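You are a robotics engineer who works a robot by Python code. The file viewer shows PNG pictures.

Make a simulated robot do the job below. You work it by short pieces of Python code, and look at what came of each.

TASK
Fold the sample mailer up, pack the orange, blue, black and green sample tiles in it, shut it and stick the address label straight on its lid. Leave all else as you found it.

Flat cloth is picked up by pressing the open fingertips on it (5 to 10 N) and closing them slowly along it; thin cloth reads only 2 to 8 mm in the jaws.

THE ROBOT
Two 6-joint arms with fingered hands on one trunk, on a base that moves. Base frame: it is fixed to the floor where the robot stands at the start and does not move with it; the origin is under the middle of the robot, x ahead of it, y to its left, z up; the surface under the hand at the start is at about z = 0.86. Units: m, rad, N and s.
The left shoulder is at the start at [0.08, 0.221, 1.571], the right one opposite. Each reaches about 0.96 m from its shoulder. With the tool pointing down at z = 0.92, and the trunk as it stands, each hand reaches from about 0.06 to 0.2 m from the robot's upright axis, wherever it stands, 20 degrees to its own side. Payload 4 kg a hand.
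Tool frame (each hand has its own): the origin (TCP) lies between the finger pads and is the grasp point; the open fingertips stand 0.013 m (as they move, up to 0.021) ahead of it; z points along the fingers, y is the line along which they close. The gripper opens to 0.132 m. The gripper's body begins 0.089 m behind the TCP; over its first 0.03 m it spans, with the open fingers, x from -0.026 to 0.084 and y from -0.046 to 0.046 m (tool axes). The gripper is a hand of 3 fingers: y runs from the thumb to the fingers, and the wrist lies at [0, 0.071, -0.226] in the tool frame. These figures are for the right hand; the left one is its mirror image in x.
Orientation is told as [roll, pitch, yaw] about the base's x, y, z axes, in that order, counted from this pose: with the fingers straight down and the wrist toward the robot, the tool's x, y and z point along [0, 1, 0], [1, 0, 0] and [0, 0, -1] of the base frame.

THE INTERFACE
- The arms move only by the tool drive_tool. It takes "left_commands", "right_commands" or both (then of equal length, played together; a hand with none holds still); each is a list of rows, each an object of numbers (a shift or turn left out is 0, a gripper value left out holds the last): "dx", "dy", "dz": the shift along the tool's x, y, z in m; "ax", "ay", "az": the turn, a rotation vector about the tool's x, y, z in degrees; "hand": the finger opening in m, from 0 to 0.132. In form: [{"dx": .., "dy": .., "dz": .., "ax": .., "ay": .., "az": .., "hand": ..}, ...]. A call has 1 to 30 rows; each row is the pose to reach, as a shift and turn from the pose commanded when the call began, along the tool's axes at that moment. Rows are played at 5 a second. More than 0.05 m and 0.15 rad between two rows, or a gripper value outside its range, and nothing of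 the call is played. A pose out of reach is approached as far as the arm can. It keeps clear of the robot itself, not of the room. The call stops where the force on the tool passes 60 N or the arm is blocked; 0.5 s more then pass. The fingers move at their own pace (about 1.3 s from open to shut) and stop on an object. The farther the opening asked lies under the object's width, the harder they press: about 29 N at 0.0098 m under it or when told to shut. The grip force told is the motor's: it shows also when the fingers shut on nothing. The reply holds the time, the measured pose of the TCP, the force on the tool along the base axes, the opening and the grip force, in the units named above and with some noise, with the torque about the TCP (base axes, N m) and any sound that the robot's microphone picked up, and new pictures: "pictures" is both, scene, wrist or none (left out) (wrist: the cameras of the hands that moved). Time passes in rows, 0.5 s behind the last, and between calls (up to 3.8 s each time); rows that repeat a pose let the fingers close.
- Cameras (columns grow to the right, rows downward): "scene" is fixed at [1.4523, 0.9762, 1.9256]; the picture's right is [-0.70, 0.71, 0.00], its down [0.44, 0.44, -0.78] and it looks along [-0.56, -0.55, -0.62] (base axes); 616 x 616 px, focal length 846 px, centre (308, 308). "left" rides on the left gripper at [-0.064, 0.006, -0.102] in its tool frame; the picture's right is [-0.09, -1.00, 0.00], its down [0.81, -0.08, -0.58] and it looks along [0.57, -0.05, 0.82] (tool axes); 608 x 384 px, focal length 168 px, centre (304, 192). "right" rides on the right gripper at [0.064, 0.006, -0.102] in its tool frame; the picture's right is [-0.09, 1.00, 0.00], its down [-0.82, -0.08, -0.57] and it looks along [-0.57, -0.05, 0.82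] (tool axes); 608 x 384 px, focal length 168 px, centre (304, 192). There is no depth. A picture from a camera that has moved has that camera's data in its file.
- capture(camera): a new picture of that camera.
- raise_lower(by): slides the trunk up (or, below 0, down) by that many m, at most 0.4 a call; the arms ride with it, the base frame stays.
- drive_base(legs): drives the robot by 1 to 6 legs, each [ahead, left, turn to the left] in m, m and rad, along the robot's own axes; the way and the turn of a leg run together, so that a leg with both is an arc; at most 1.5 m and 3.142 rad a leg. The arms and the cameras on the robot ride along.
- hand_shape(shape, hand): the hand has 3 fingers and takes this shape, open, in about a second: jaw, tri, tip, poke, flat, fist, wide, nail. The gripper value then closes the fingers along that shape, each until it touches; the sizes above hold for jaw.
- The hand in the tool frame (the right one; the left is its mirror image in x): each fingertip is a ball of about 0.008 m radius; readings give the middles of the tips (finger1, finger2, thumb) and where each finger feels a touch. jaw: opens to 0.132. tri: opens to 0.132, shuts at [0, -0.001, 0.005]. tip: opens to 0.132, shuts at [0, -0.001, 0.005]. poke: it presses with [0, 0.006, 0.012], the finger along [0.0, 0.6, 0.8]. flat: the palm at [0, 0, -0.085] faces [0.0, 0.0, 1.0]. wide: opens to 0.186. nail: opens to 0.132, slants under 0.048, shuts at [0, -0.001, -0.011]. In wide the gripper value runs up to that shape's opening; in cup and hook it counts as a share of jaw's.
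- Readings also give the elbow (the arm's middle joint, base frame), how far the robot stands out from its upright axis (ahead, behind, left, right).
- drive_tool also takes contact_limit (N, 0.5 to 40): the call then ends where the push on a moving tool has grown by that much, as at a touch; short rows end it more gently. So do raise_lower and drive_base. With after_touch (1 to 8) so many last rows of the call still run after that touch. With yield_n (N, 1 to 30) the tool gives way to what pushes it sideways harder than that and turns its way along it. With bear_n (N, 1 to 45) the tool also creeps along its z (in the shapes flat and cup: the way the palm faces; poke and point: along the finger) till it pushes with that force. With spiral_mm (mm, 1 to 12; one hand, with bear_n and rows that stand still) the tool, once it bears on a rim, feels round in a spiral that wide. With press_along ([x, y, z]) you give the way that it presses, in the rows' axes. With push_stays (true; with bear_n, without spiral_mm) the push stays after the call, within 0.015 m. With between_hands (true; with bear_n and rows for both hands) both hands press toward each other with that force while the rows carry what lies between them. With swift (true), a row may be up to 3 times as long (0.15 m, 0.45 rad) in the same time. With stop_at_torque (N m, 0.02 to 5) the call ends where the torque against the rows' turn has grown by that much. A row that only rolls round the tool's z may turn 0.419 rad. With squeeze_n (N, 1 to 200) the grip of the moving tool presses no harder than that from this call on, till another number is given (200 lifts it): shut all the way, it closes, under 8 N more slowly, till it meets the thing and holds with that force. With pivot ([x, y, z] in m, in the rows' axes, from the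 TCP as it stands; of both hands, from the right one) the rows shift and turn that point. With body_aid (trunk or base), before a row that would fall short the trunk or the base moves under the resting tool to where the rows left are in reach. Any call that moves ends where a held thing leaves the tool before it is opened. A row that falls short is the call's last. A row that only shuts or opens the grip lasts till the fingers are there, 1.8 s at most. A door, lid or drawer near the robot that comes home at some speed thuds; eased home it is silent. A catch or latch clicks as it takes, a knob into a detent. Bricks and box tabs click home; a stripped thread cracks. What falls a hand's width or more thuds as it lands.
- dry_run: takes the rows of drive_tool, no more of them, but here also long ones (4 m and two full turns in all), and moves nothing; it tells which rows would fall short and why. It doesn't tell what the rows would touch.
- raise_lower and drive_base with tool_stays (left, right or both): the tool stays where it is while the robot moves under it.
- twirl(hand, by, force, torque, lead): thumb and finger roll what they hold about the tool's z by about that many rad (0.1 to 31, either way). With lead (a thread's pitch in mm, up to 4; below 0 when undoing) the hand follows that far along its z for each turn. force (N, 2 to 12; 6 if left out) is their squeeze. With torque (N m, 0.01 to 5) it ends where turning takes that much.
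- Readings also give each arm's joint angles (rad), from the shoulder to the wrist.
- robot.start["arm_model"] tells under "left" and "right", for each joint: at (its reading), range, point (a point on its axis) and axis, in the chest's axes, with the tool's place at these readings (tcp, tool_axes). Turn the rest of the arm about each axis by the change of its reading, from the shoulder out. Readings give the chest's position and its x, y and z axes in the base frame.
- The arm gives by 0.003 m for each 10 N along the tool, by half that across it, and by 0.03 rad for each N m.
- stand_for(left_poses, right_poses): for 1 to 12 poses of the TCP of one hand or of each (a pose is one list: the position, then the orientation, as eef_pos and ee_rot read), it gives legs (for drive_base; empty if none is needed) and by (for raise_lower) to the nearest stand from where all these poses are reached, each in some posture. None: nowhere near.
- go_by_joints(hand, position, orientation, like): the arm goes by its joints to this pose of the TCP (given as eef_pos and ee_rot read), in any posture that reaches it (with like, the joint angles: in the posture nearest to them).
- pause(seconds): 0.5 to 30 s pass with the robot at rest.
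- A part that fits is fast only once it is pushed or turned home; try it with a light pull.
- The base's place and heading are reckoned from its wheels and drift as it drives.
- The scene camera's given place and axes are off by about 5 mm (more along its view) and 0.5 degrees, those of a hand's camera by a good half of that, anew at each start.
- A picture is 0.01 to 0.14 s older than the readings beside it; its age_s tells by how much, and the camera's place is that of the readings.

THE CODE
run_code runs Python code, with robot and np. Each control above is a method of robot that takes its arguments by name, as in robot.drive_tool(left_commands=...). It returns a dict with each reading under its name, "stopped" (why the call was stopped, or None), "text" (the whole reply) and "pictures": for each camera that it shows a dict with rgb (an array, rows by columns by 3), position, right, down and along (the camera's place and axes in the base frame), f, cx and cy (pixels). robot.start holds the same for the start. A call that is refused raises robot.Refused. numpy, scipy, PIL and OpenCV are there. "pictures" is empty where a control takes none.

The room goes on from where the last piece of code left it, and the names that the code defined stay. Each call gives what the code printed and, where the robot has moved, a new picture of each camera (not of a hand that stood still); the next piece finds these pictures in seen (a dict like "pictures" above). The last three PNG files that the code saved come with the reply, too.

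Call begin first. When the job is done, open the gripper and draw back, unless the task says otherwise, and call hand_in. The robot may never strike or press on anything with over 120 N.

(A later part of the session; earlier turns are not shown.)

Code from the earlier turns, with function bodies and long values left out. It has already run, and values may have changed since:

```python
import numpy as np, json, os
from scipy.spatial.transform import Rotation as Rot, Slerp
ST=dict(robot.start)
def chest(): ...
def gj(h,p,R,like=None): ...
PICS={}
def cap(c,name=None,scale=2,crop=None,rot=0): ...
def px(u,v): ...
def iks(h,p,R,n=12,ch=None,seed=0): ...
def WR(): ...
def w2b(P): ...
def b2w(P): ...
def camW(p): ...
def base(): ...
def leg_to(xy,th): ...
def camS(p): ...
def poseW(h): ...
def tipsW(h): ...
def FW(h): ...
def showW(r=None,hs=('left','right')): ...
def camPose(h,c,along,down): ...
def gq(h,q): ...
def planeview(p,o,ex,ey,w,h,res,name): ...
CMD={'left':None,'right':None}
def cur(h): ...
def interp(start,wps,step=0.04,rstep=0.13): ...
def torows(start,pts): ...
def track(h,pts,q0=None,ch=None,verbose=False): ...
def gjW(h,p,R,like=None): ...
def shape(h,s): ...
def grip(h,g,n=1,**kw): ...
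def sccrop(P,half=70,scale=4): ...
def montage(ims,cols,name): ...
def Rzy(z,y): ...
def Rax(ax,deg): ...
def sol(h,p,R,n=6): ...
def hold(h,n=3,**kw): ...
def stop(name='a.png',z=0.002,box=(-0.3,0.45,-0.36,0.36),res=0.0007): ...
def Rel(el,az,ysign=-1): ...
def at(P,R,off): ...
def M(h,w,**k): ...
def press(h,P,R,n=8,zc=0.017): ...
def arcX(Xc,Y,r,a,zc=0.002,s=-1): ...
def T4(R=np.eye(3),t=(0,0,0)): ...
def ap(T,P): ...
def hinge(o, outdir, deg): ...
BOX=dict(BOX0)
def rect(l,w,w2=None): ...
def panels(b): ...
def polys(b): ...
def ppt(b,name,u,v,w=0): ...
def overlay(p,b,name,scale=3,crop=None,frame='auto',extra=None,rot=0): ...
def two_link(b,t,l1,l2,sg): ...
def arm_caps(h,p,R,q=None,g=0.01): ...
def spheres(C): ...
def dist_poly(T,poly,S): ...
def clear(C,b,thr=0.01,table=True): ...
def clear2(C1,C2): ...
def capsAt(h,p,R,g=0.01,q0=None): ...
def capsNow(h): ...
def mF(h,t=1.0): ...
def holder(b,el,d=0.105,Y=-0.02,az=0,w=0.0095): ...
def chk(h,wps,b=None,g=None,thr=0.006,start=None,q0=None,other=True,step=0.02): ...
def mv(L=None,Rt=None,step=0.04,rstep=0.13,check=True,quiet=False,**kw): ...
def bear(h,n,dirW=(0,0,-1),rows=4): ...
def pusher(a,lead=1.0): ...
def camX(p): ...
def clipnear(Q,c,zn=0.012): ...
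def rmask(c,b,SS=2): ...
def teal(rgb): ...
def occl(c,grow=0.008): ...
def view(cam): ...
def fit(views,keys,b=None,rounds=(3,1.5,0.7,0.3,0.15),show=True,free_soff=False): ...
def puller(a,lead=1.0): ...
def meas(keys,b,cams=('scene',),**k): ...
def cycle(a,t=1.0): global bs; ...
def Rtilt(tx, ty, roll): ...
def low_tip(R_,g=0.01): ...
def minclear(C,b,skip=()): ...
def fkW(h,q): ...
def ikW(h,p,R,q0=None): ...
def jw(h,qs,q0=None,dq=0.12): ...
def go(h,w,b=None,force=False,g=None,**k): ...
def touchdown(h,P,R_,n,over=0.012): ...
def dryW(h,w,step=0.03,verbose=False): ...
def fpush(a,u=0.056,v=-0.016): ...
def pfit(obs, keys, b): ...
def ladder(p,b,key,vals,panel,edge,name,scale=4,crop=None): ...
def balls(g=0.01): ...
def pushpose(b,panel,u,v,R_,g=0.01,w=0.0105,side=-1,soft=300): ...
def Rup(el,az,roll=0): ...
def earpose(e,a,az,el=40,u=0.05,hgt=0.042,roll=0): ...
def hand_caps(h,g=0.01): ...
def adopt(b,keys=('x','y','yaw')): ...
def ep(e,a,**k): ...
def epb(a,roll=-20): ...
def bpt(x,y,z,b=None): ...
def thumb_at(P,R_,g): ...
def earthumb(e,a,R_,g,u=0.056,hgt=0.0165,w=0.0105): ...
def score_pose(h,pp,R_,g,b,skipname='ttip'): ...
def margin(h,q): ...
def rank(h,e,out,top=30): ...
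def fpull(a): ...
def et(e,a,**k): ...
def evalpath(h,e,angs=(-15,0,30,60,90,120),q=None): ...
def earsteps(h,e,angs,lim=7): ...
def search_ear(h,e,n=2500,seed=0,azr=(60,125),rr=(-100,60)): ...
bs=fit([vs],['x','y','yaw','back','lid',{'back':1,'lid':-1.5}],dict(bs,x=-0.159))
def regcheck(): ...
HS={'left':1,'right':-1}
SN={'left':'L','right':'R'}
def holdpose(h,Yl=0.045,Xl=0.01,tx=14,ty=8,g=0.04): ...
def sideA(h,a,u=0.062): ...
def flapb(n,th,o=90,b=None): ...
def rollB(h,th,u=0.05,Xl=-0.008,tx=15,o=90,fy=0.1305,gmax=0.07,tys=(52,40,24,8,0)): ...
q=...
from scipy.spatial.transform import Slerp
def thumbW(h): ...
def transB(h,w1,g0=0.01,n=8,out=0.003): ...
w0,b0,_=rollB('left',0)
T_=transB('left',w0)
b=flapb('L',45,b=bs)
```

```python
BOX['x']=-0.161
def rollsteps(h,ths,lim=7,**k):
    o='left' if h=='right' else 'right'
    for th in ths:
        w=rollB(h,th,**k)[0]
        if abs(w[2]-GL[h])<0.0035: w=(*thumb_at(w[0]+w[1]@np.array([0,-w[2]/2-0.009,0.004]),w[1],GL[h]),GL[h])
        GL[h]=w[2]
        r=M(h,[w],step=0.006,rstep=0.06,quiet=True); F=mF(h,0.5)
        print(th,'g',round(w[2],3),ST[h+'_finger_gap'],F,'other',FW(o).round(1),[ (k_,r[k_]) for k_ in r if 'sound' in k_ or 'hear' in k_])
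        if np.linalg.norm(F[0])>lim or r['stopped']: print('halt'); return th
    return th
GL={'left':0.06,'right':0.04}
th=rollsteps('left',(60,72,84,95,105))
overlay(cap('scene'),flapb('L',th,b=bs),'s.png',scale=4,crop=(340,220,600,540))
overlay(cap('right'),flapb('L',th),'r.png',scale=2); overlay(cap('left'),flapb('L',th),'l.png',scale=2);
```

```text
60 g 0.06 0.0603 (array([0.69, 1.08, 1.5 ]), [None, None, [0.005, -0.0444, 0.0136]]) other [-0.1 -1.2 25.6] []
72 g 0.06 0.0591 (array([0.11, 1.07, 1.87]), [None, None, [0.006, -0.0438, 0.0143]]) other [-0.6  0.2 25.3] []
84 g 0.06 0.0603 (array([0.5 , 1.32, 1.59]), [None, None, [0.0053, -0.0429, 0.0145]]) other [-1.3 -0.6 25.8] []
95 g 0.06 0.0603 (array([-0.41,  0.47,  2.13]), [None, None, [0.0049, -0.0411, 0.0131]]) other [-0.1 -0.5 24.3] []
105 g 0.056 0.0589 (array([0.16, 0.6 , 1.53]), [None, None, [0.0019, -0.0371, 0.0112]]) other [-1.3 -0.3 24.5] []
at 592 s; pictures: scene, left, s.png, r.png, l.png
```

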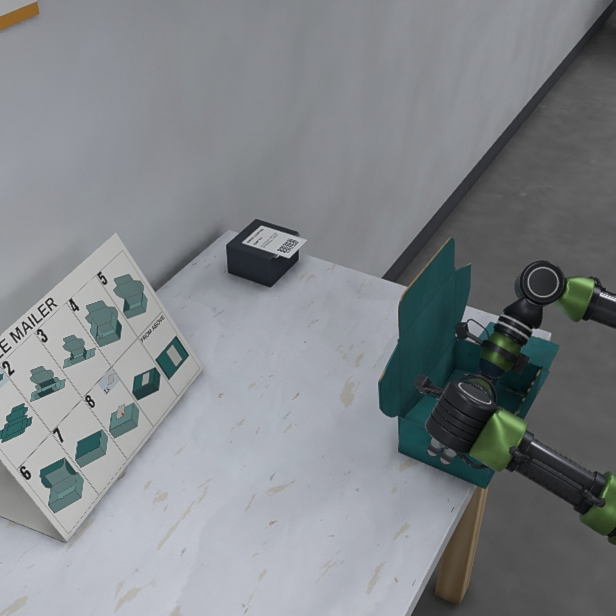

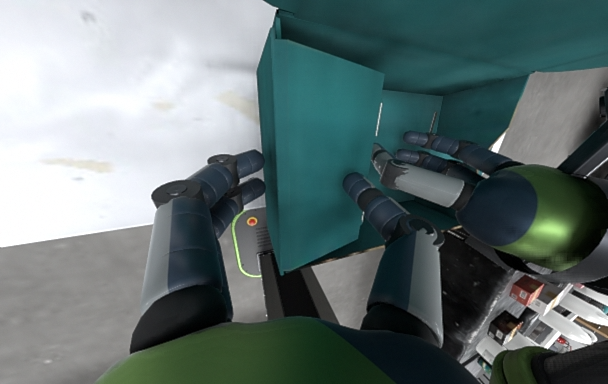

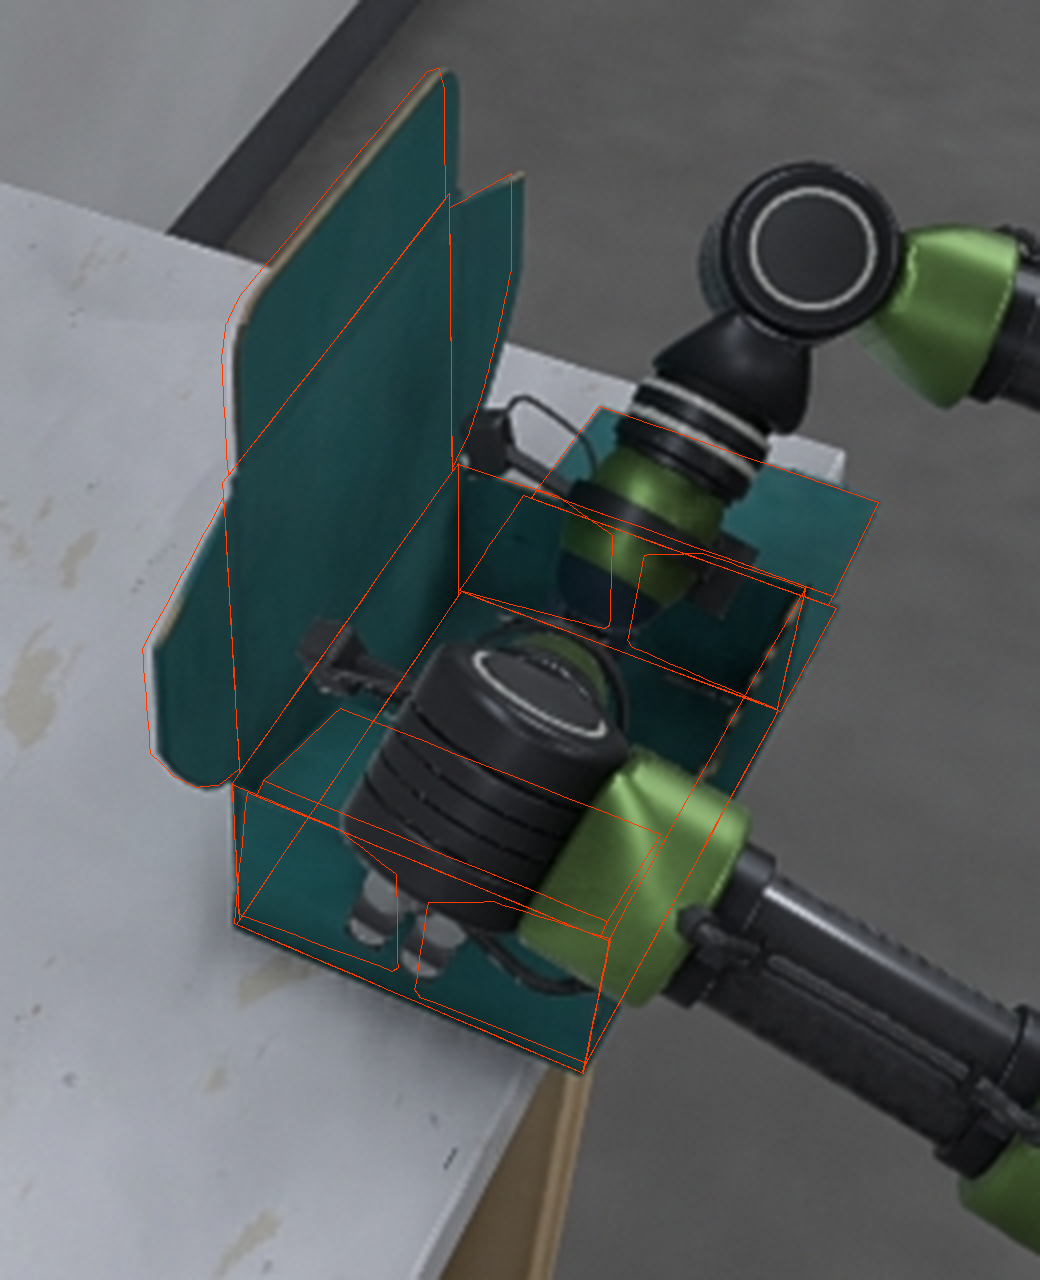

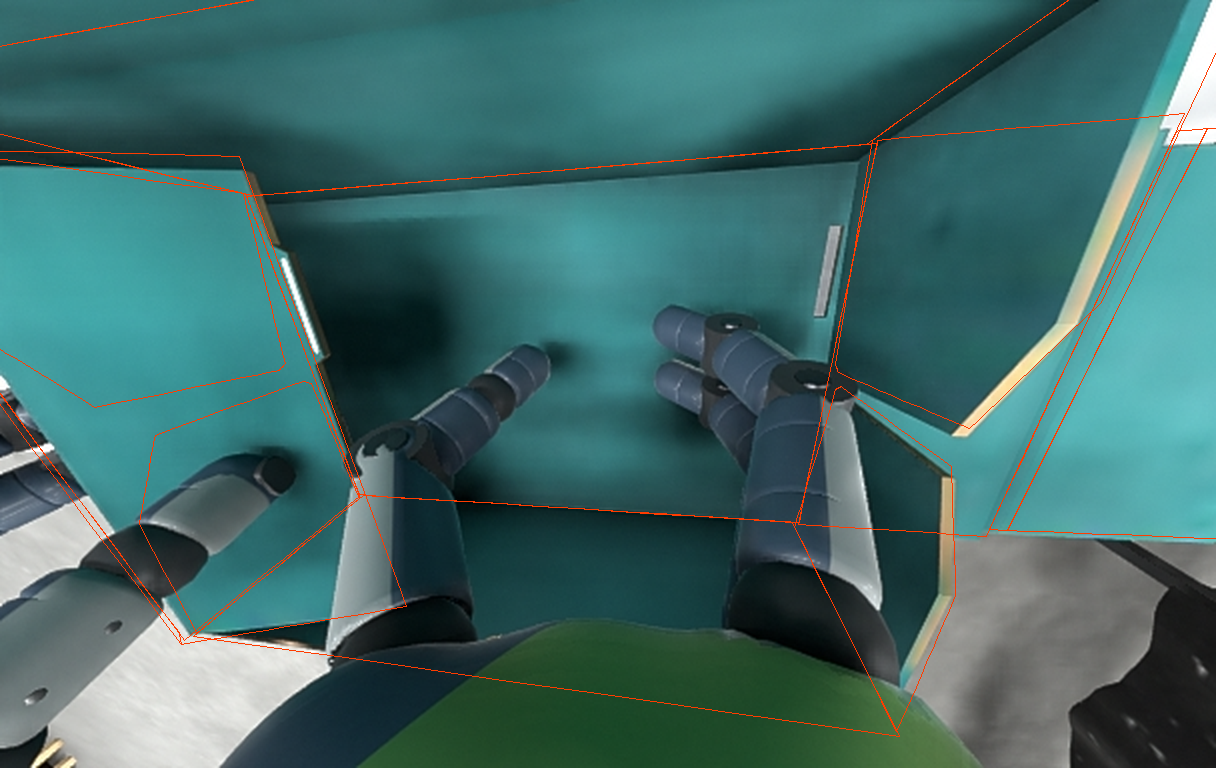

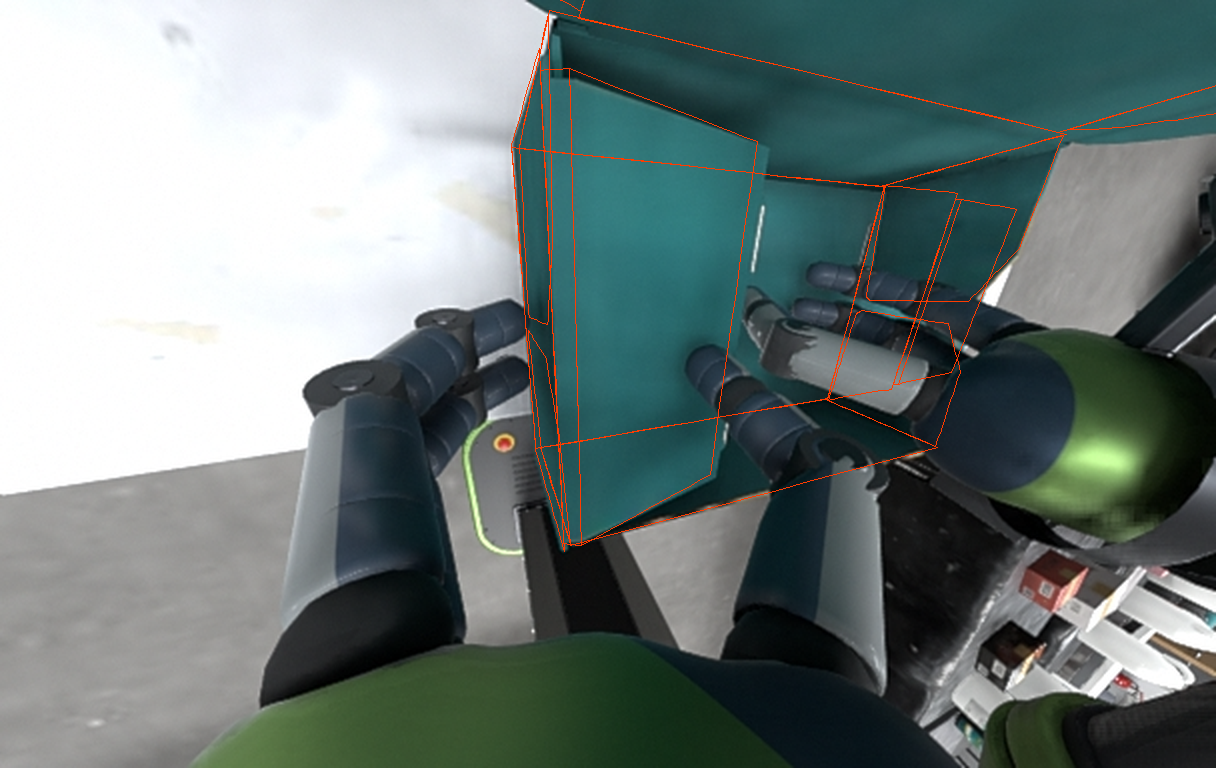

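```python
th=rollsteps('left',(118,130,142,154,165),lim=9)
print(ST['left_grip force'] if 'left_grip force' in ST else [k for k in ST if 'left' in k])
overlay(cap('scene'),flapb('L',th,b=bs),'s.png',scale=4,crop=(340,220,600,540))
overlay(cap('right'),None,'r.png',scale=2); overlay(cap('left'),None,'l.png',scale=2);
```

```text
118 g 0.056 0.0553 (array([-0.72, -0.38,  1.96]), [None, None, [0.002, -0.0315, 0.0098]]) other [-0.1 -0.9 25.4] []
130 g 0.048 0.0484 (array([0.33, 0.14, 1.57]), [None, None, [0.0019, -0.029, 0.0092]]) other [-0.3 -0.1 24.8] []
142 g 0.041 0.0411 (array([ 0.75, -0.86,  1.9 ]), [None, None, [0.0007, -0.0229, 0.008]]) other [-0.9 -0.6 24.3] []
154 g 0.034 0.031 (array([-0.18, -0.43,  1.75]), [None, None, [0.0006, -0.0166, 0.0057]]) other [-1.   0.2 23.9] []
165 g 0.025 0.0252 (array([ 1.01, -2.66,  2.6 ]), [[-0.0125, 0.0103, 0.0048], [0.0124, 0.0106, 0.0032], [0.0011, -0.0135, 0.0051]]) other [-1.7  1.1 23.6] []
['left_eef_pos', 'left_ee_rot', 'left_force', 'left_torque', 'left_finger_gap', 'left_grip_force', 'left_shape', 'left_fingertips', 'left_joint angles', 'left_elbow', 'trunk travel left (down, up)', "left joints allow a turn about the tool's z of", 'left_mean force', 'left_touch', 'stopped in row 6 (left hand)', 'stopped in row 4 (left hand)', 'left_still pressing with', 'stopped in row 2 (left hand)', 'stopped in row 3 (left hand)']
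at 599 s; pictures: scene, left, s.png, r.png, l.png
```

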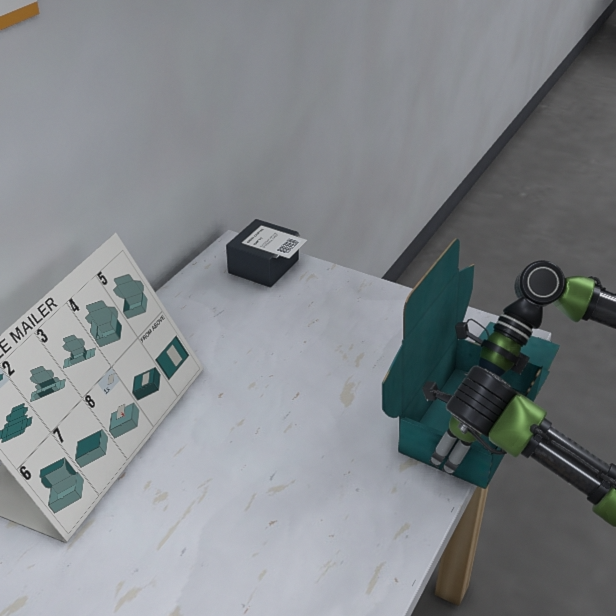

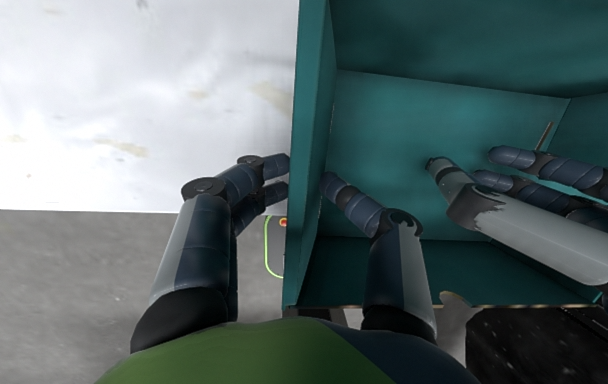

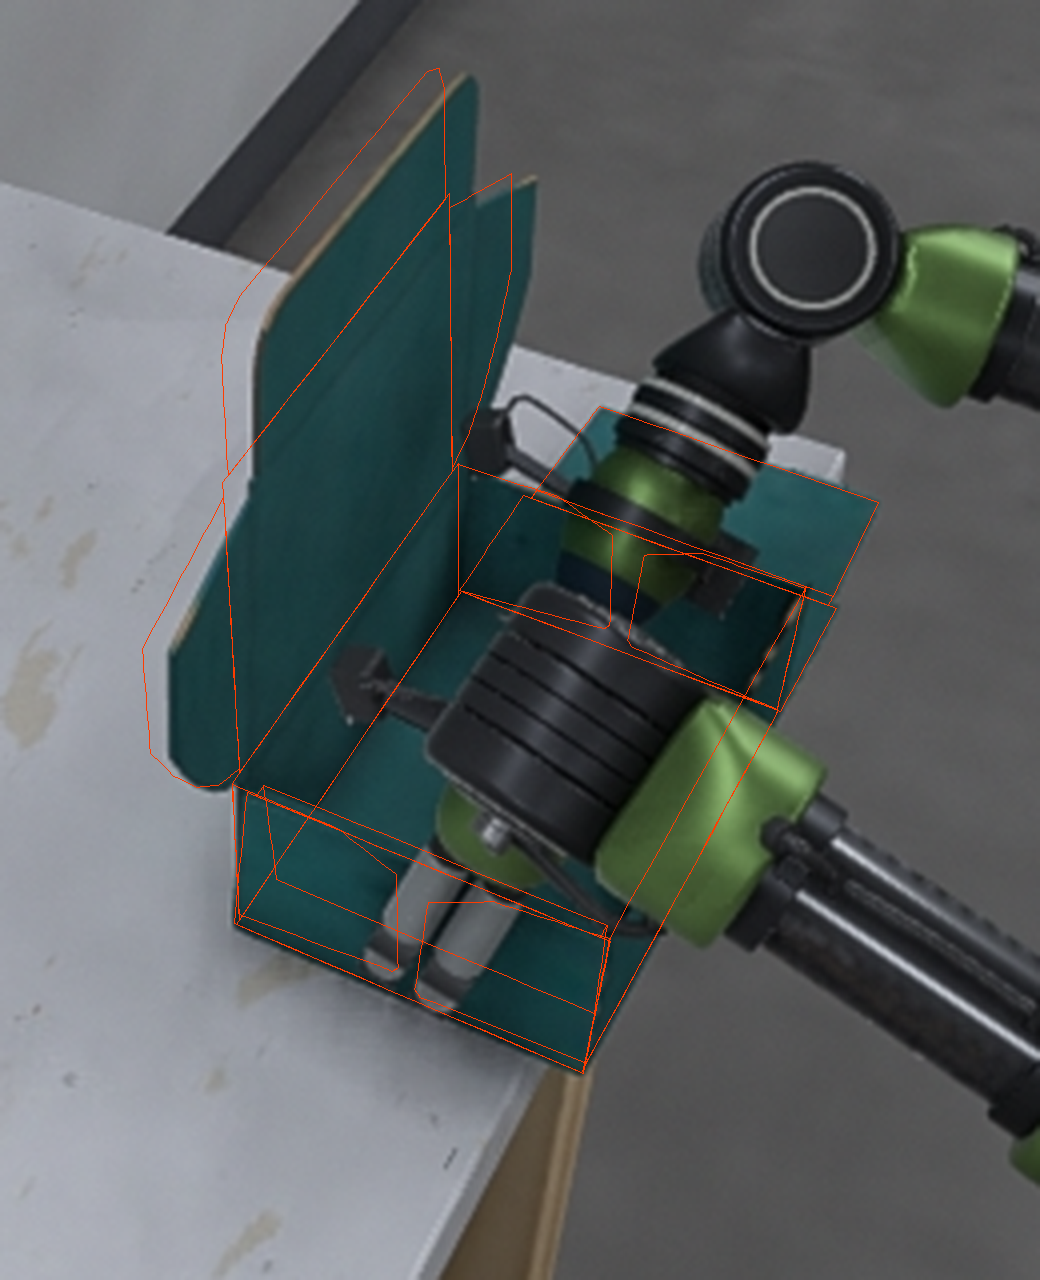

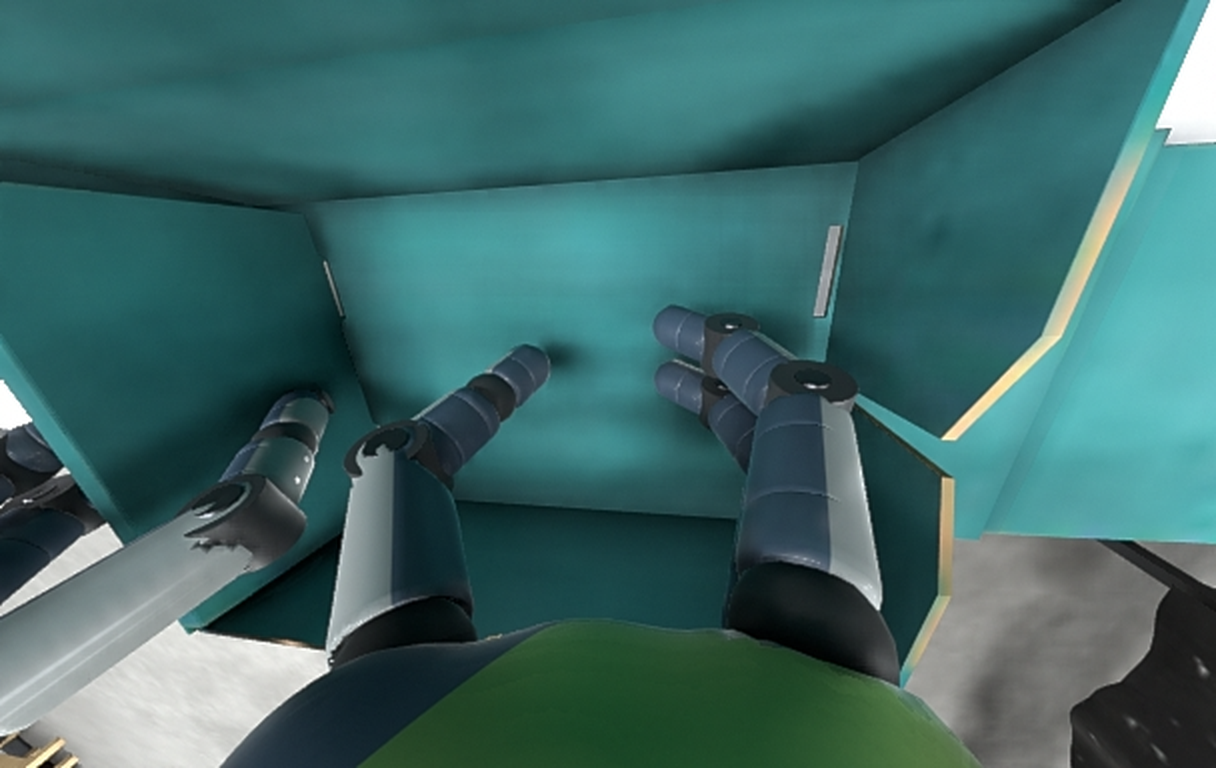

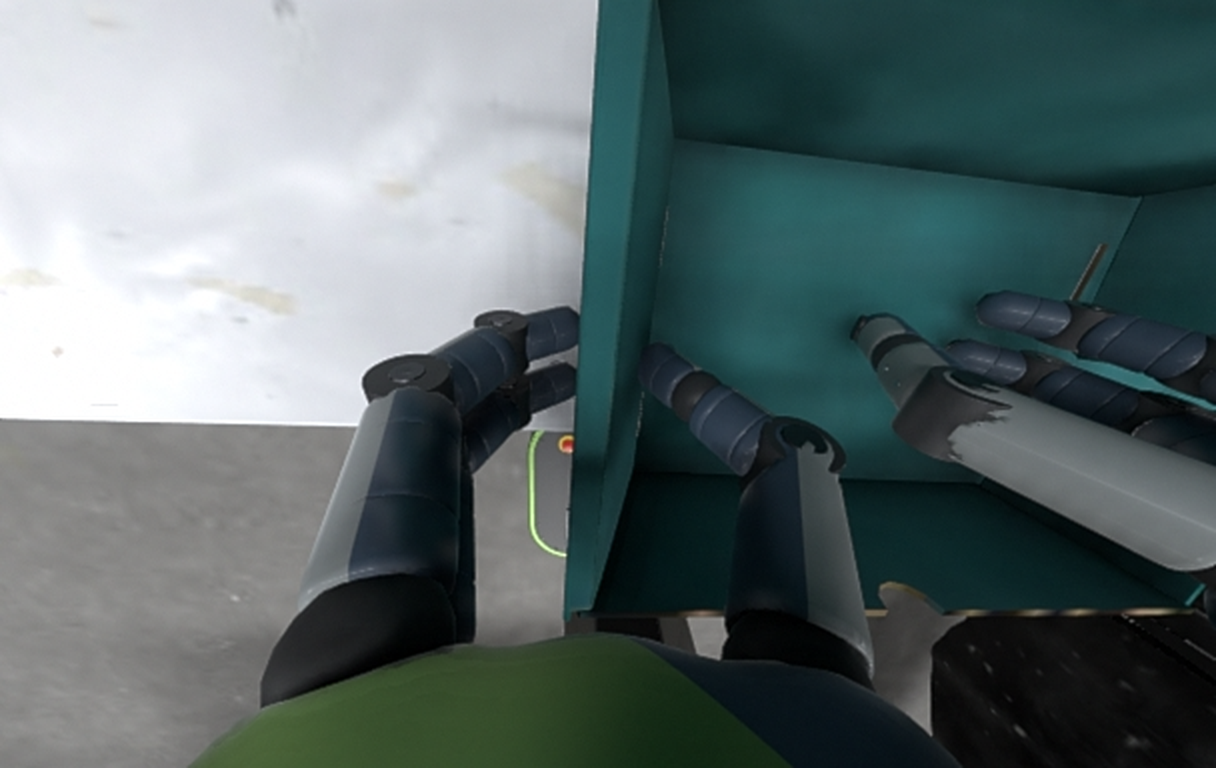

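```python
def snd(r): return {k:r[k] for k in r if k not in robot.start and not any(s in k for s in('allow a turn','stopped in','touch','pressing','mean force'))}
for th,g in ((172,None),(180,None)):
    w=rollB('left',th)[0]; r=M('left',[w],step=0.003,rstep=0.06,quiet=True); print(th,round(w[2],4),ST['left_finger_gap'],ST['left_grip_force'],FW('left').round(1),snd(r)); print(mF('left',0.5))
print(r['text'])
overlay(cap('right'),None,'r.png',scale=2); overlay(cap('left'),None,'l.png',scale=2);
```

```text
172 0.0194 0.0237 14.5 [ 1.1 -7.2  3.4] {}
(array([ 0.77, -7.27,  4.98]), [[-0.0115, 0.0093, 0.0038], [0.0117, 0.0084, 0.004], [0.0001, -0.0146, 0.0047]])
180 0.0125 0.019 23.7 [ 1.4 -3.   2.6] {}
(array([ 1.09, -2.57,  3.69]), [[-0.0123, 0.004, 0.0031], [0.0106, 0.0042, 0.0028], [0.0005, -0.0054, 0.0009]])
time_s: 601.9
left_eef_pos: [0.6436, 0.4997, 0.8936]
left_ee_rot: [-0.259, -0.005, 0.258]
left_force: [-2.5, -2.1, 2.6]
left_torque: [0.0, -0.03, -0.02]
left_finger_gap: 0.019
left_grip_force: 23.7
left_shape: jaw
left_fingertips: [[-0.0124, 0.0106, 0.0017], [0.0118, 0.0104, 0.0008], [0.0001, -0.0114, 0.0006]]
left_touch: [[-0.0117, 0.0037, 0.0019], [0.0113, 0.0045, 0.002], [0.0006, -0.0046, 0.0002]]
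left_joint angles: [-0.096, 0.145, 0.0, 1.7, 0.674, -1.541, 1.635]
left_elbow: [0.6314, 0.9085, 1.056]
right_eef_pos: [0.5028, 0.4442, 0.8832]
right_ee_rot: [0.248, 0.116, -2.834]
right_force: [0.2, 0.4, 24.3]
right_still pressing with: 25
right_torque: [0.1, 0.69, 0.0]
right_finger_gap: 0.0398
right_grip_force: 0.1
right_shape: jaw
right_fingertips: [[0.0118, 0.028, 0.006], [-0.0117, 0.0283, 0.0048], [0.0004, -0.0295, 0.003]]
right_touch: [-, [-0.016, 0.0279, 0.0138], -]
right_joint angles: [-0.183, 0.199, 0.0, 1.574, 0.768, -1.412, 1.665]
right_elbow: [0.2405, 0.7763, 1.059]
left joints allow a turn about the tool's z of: [0.698, -1.222]
trunk travel left (down, up): [-0.674, 0.166]
robot x, y, heading: [0.3839, 1.014, -1.29]
stands out: [0.637, 0.29, 0.299, 0.304]
chest position: [0.3828, 1.0132, 1.4218]
chest axes: [[0.2767, -0.961, 0.0], [0.961, 0.2767, 0.0], [0.0, 0.0, 1.0]]
at 602 s; pictures: scene, left, r.png, l.png
```

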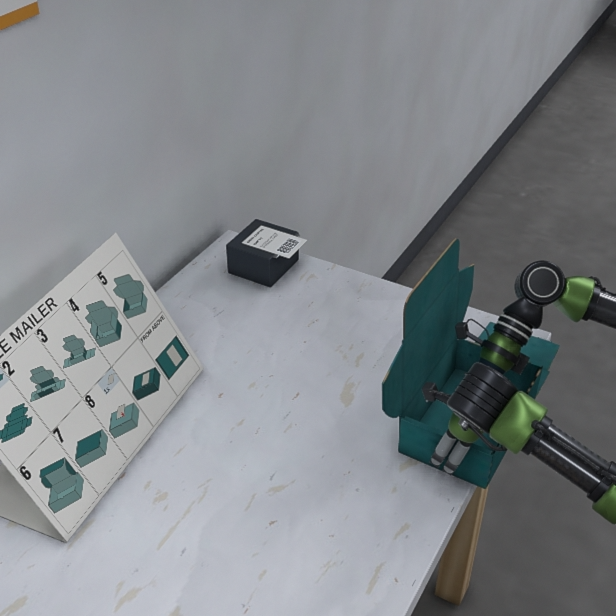

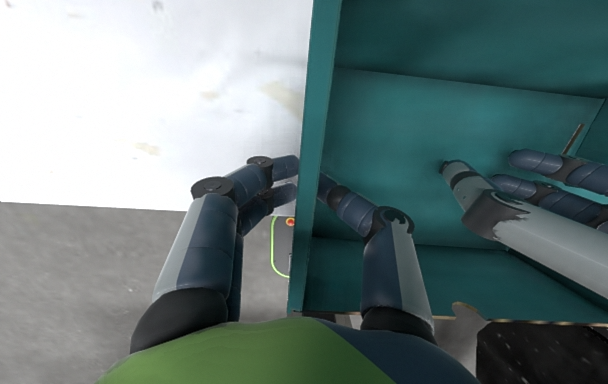

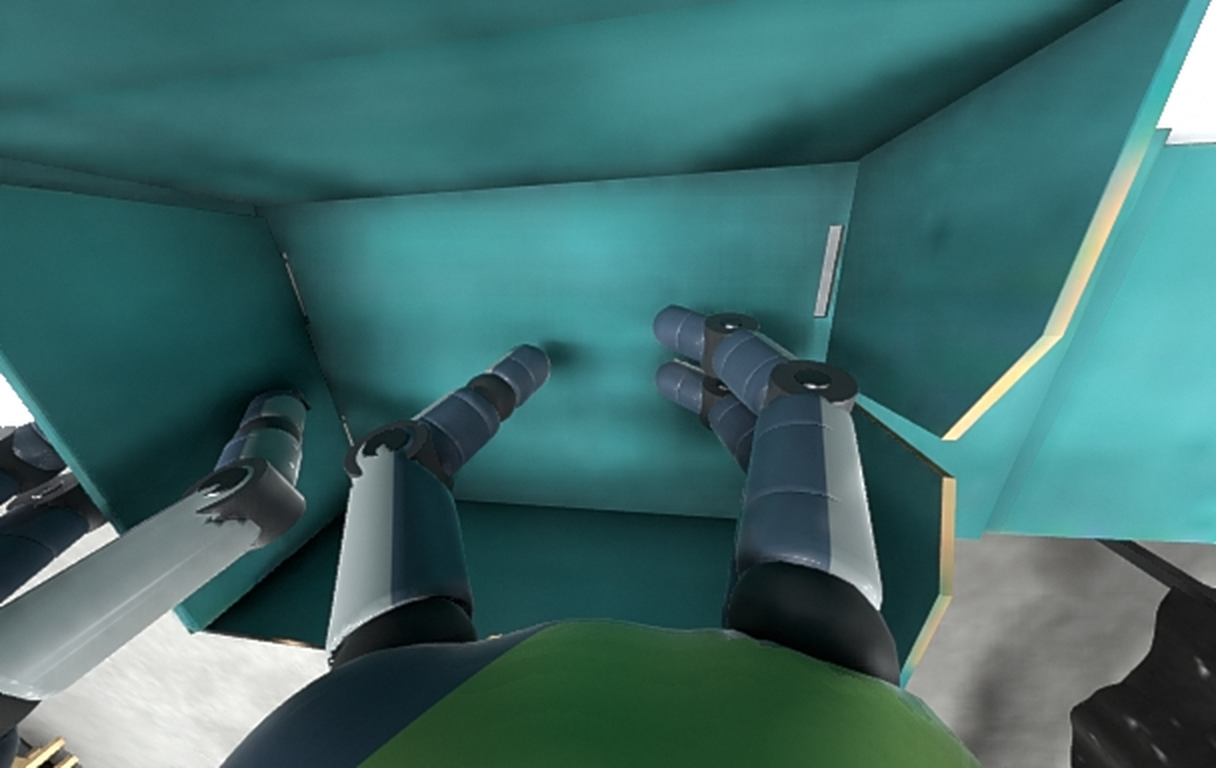

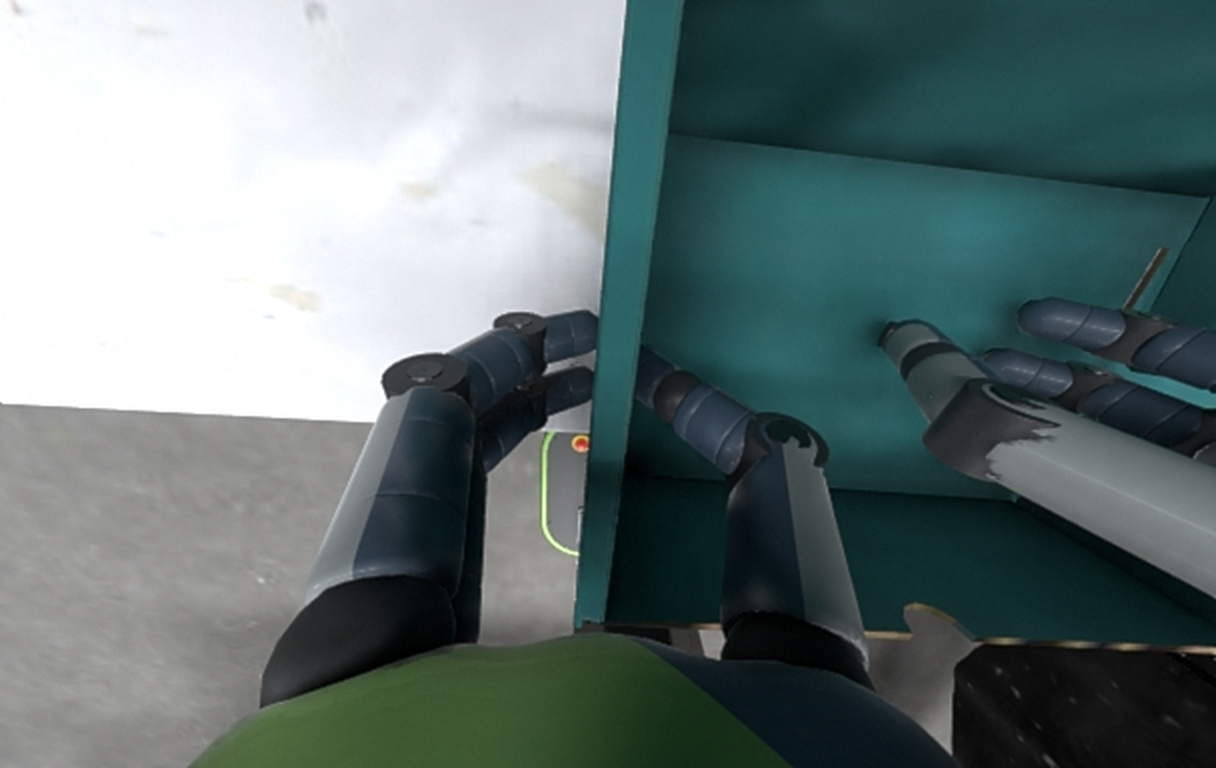

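```python
print([k for k in ST if k not in robot.start])
r=grip('left',0.0,3); print(r['text'][:900]); print(snd(r))
overlay(cap('right'),None,'r.png',scale=5,crop=(60,60,260,260));
```

```text
["left joints allow a turn about the tool's z of", 'left_mean force', 'right_mean force', "right joints allow a turn about the tool's z of", 'left_touch', 'stopped in row 6 (left hand)', 'stopped in row 4 (left hand)', 'right_touch', 'stopped in row 5 (right hand)', 'left_still pressing with', 'stopped in row 2 (left hand)', 'right hand out of reach, approached as far as the arm can', 'stopped in row 3 (left hand)', 'stopped in row 6 (right hand)', 'stopped in row 4 (right hand)', 'right_still pressing with', 'stopped in row 3 (right hand)', 'heard']
time_s: 603.3
left_eef_pos: [0.6435, 0.4993, 0.8943]
left_ee_rot: [-0.259, -0.005, 0.258]
left_force: [-2.9, -1.4, 4.2]
left_mean force: [-1.91, -1.87, 3.64]
left_torque: [0.03, -0.02, 0.01]
left_finger_gap: 0.0149
left_grip_force: 29.2
left_shape: jaw
left_fingertips: [[-0.0117, 0.0105, 0.0033], [0.012, 0.0088, 0.0031], [-0.0004, -0.011, 0.0015]]
left_touch: [[-0.012, 0.004, 0.0027], [0.011, 0.0036, 0.0028], [0.0, -0.0047, 0.0017]]
left_joint angles: [-0.094, 0.145, 0.0, 1.703, 0.674, -1.541, 1.635]
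left_elbow: [0.6314, 0.9085, 1.056]
right_eef_pos: [0.5028, 0.4443, 0.8833]
right_ee_rot: [0.251, 0.115, -2.831]
right_force: [0.2, 0.3, 24.6]
right_mean force: [0.52, 0.6, 24.48]
right_still pressing with: 25
right_torque: [0.12, 0.67, -0.01]
right_finger_gap: 0.0398
right_grip_force: 0.1
right_shape: jaw
right_fingertips: [[0.0118, 0.028, 0.006], [-0.0117, 0.0283, 0.0048], [0.0004, -0.0295
{}
at 603 s; pictures: scene, r.png
```

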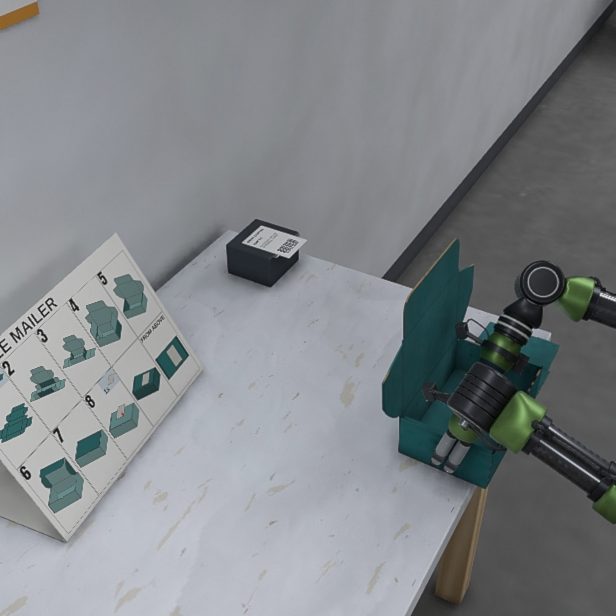

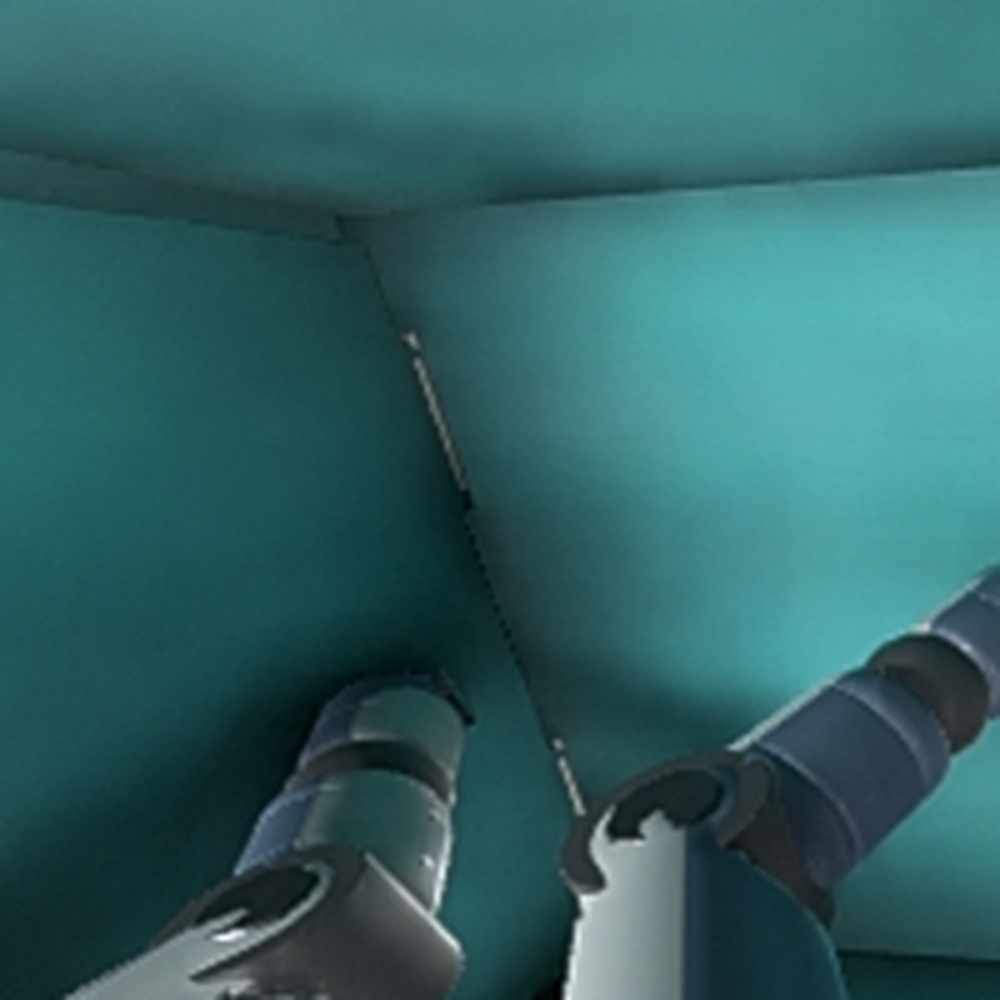

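```python
print(ST['heard'])
HEARD=[]
def upd(r):
    for k,v in r.items():
        if k not in('pictures',): ST[k]=v
    if 'heard' in r: HEARD.append((r['time_s'],r['heard'])); print('HEARD',r['time_s'],r['heard'])
    return r
r=grip('left',0.045,3); print(FW('left').round(1),ST.get('left_touch'), r.get('left_touch'))
overlay(cap('right'),None,'r.png',scale=2); overlay(cap('left'),None,'l.png',scale=2);
```

```text
click, click
[0. 0. 0.] [[-0.012, 0.004, 0.0027], [0.011, 0.0036, 0.0028], [0.0, -0.0047, 0.0017]] None
at 607 s; pictures: scene, left, r.png, l.png
```

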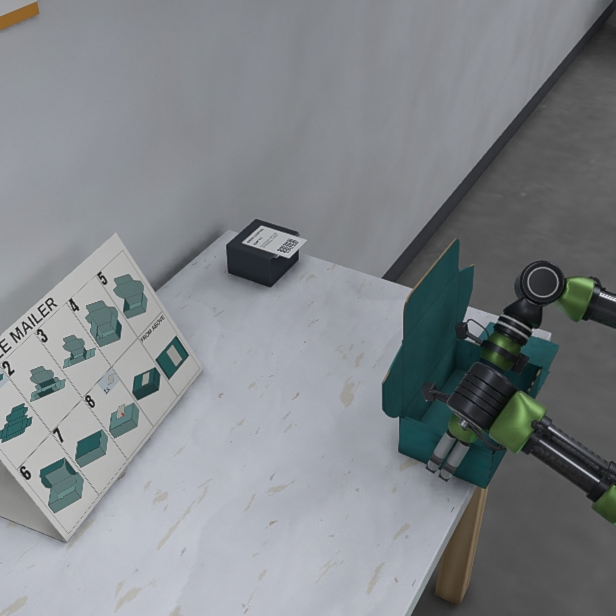

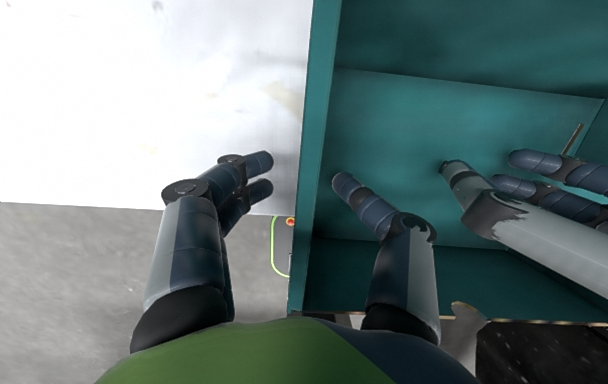

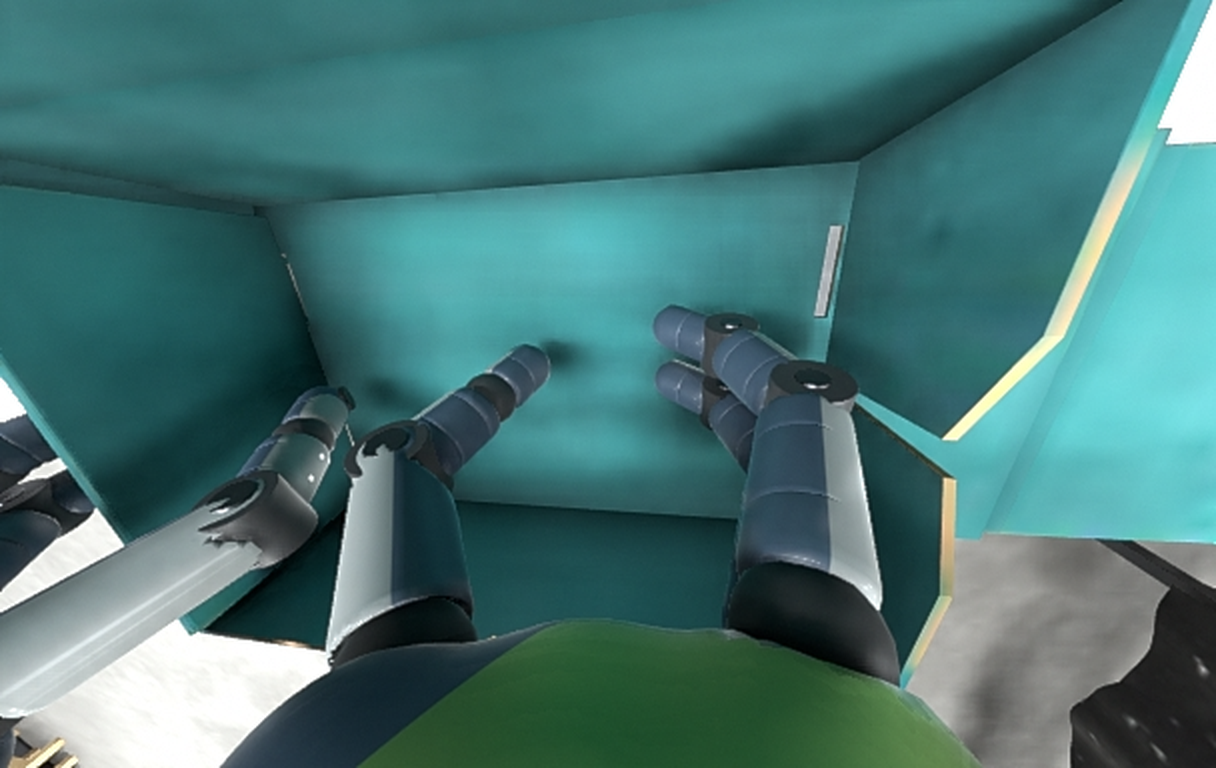

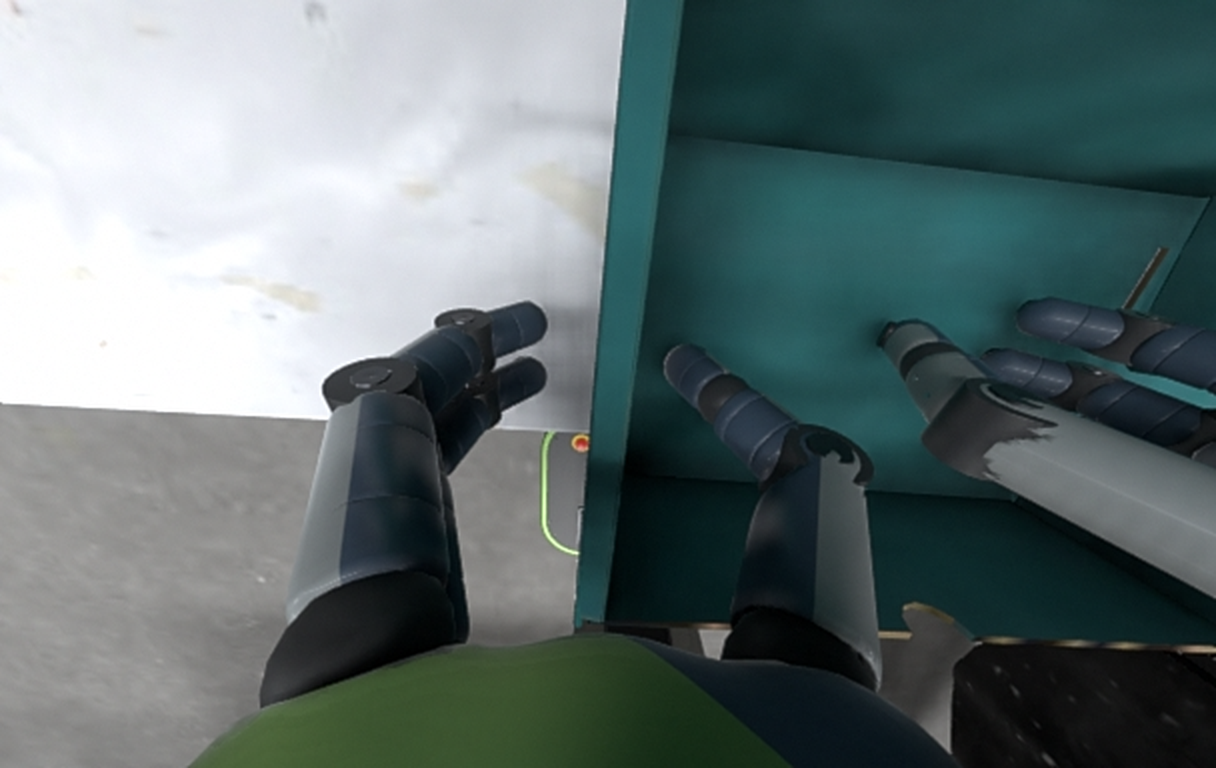

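```python
BOX.update(oL=90,sL=90,iL=90,back=87,eFL=90,eBL=90); bs.update(oL=90,sL=90,iL=90,back=87,eFL=90,eBL=90)
P,R_=poseW('left'); CMD['left']=None
go('left',[(P+[-0.025,0,0.09],R_),(P+[-0.05,0.06,0.13],R_)],quiet=True)
P,R_=poseW('right'); CMD['right']=None
M('right',[(P+[0,0,0.012],R_)],step=0.004,quiet=True)
go('right',[(P+[-0.025,-0.01,0.10],R_),(P+[-0.05,-0.12,0.14],R_)],quiet=True)
bs=meas(['x','y','yaw','back','lid','front','oR'],bs)
overlay(PICS['scene'],bs,'s.png',scale=4,crop=(340,220,600,540))
overlay(cap('right'),BOX,'r.png',scale=2); overlay(cap('left'),BOX,'l.png',scale=2);
```

```text
left ikerr 0.0 jump 0.06 qend [ 0.06  0.15  0.    2.09  0.78 -1.93  1.8 ] hits {} other ('tprox', 'tprox', 0.035)
right ikerr 0.0 jump 0.07 qend [ 0.09  0.17  0.    2.04  0.89 -1.89  1.81] hits {} other ('tprox', 'tprox', 0.108)
cost 296 -> 148 {'x': -0.1568, 'y': 0.007, 'yaw': -0.4, 'back': 86.7, 'lid': -0.4, 'front': 90, 'oR': 0}
at 611 s; pictures: scene, right, left, s.png, r.png, l.png
```

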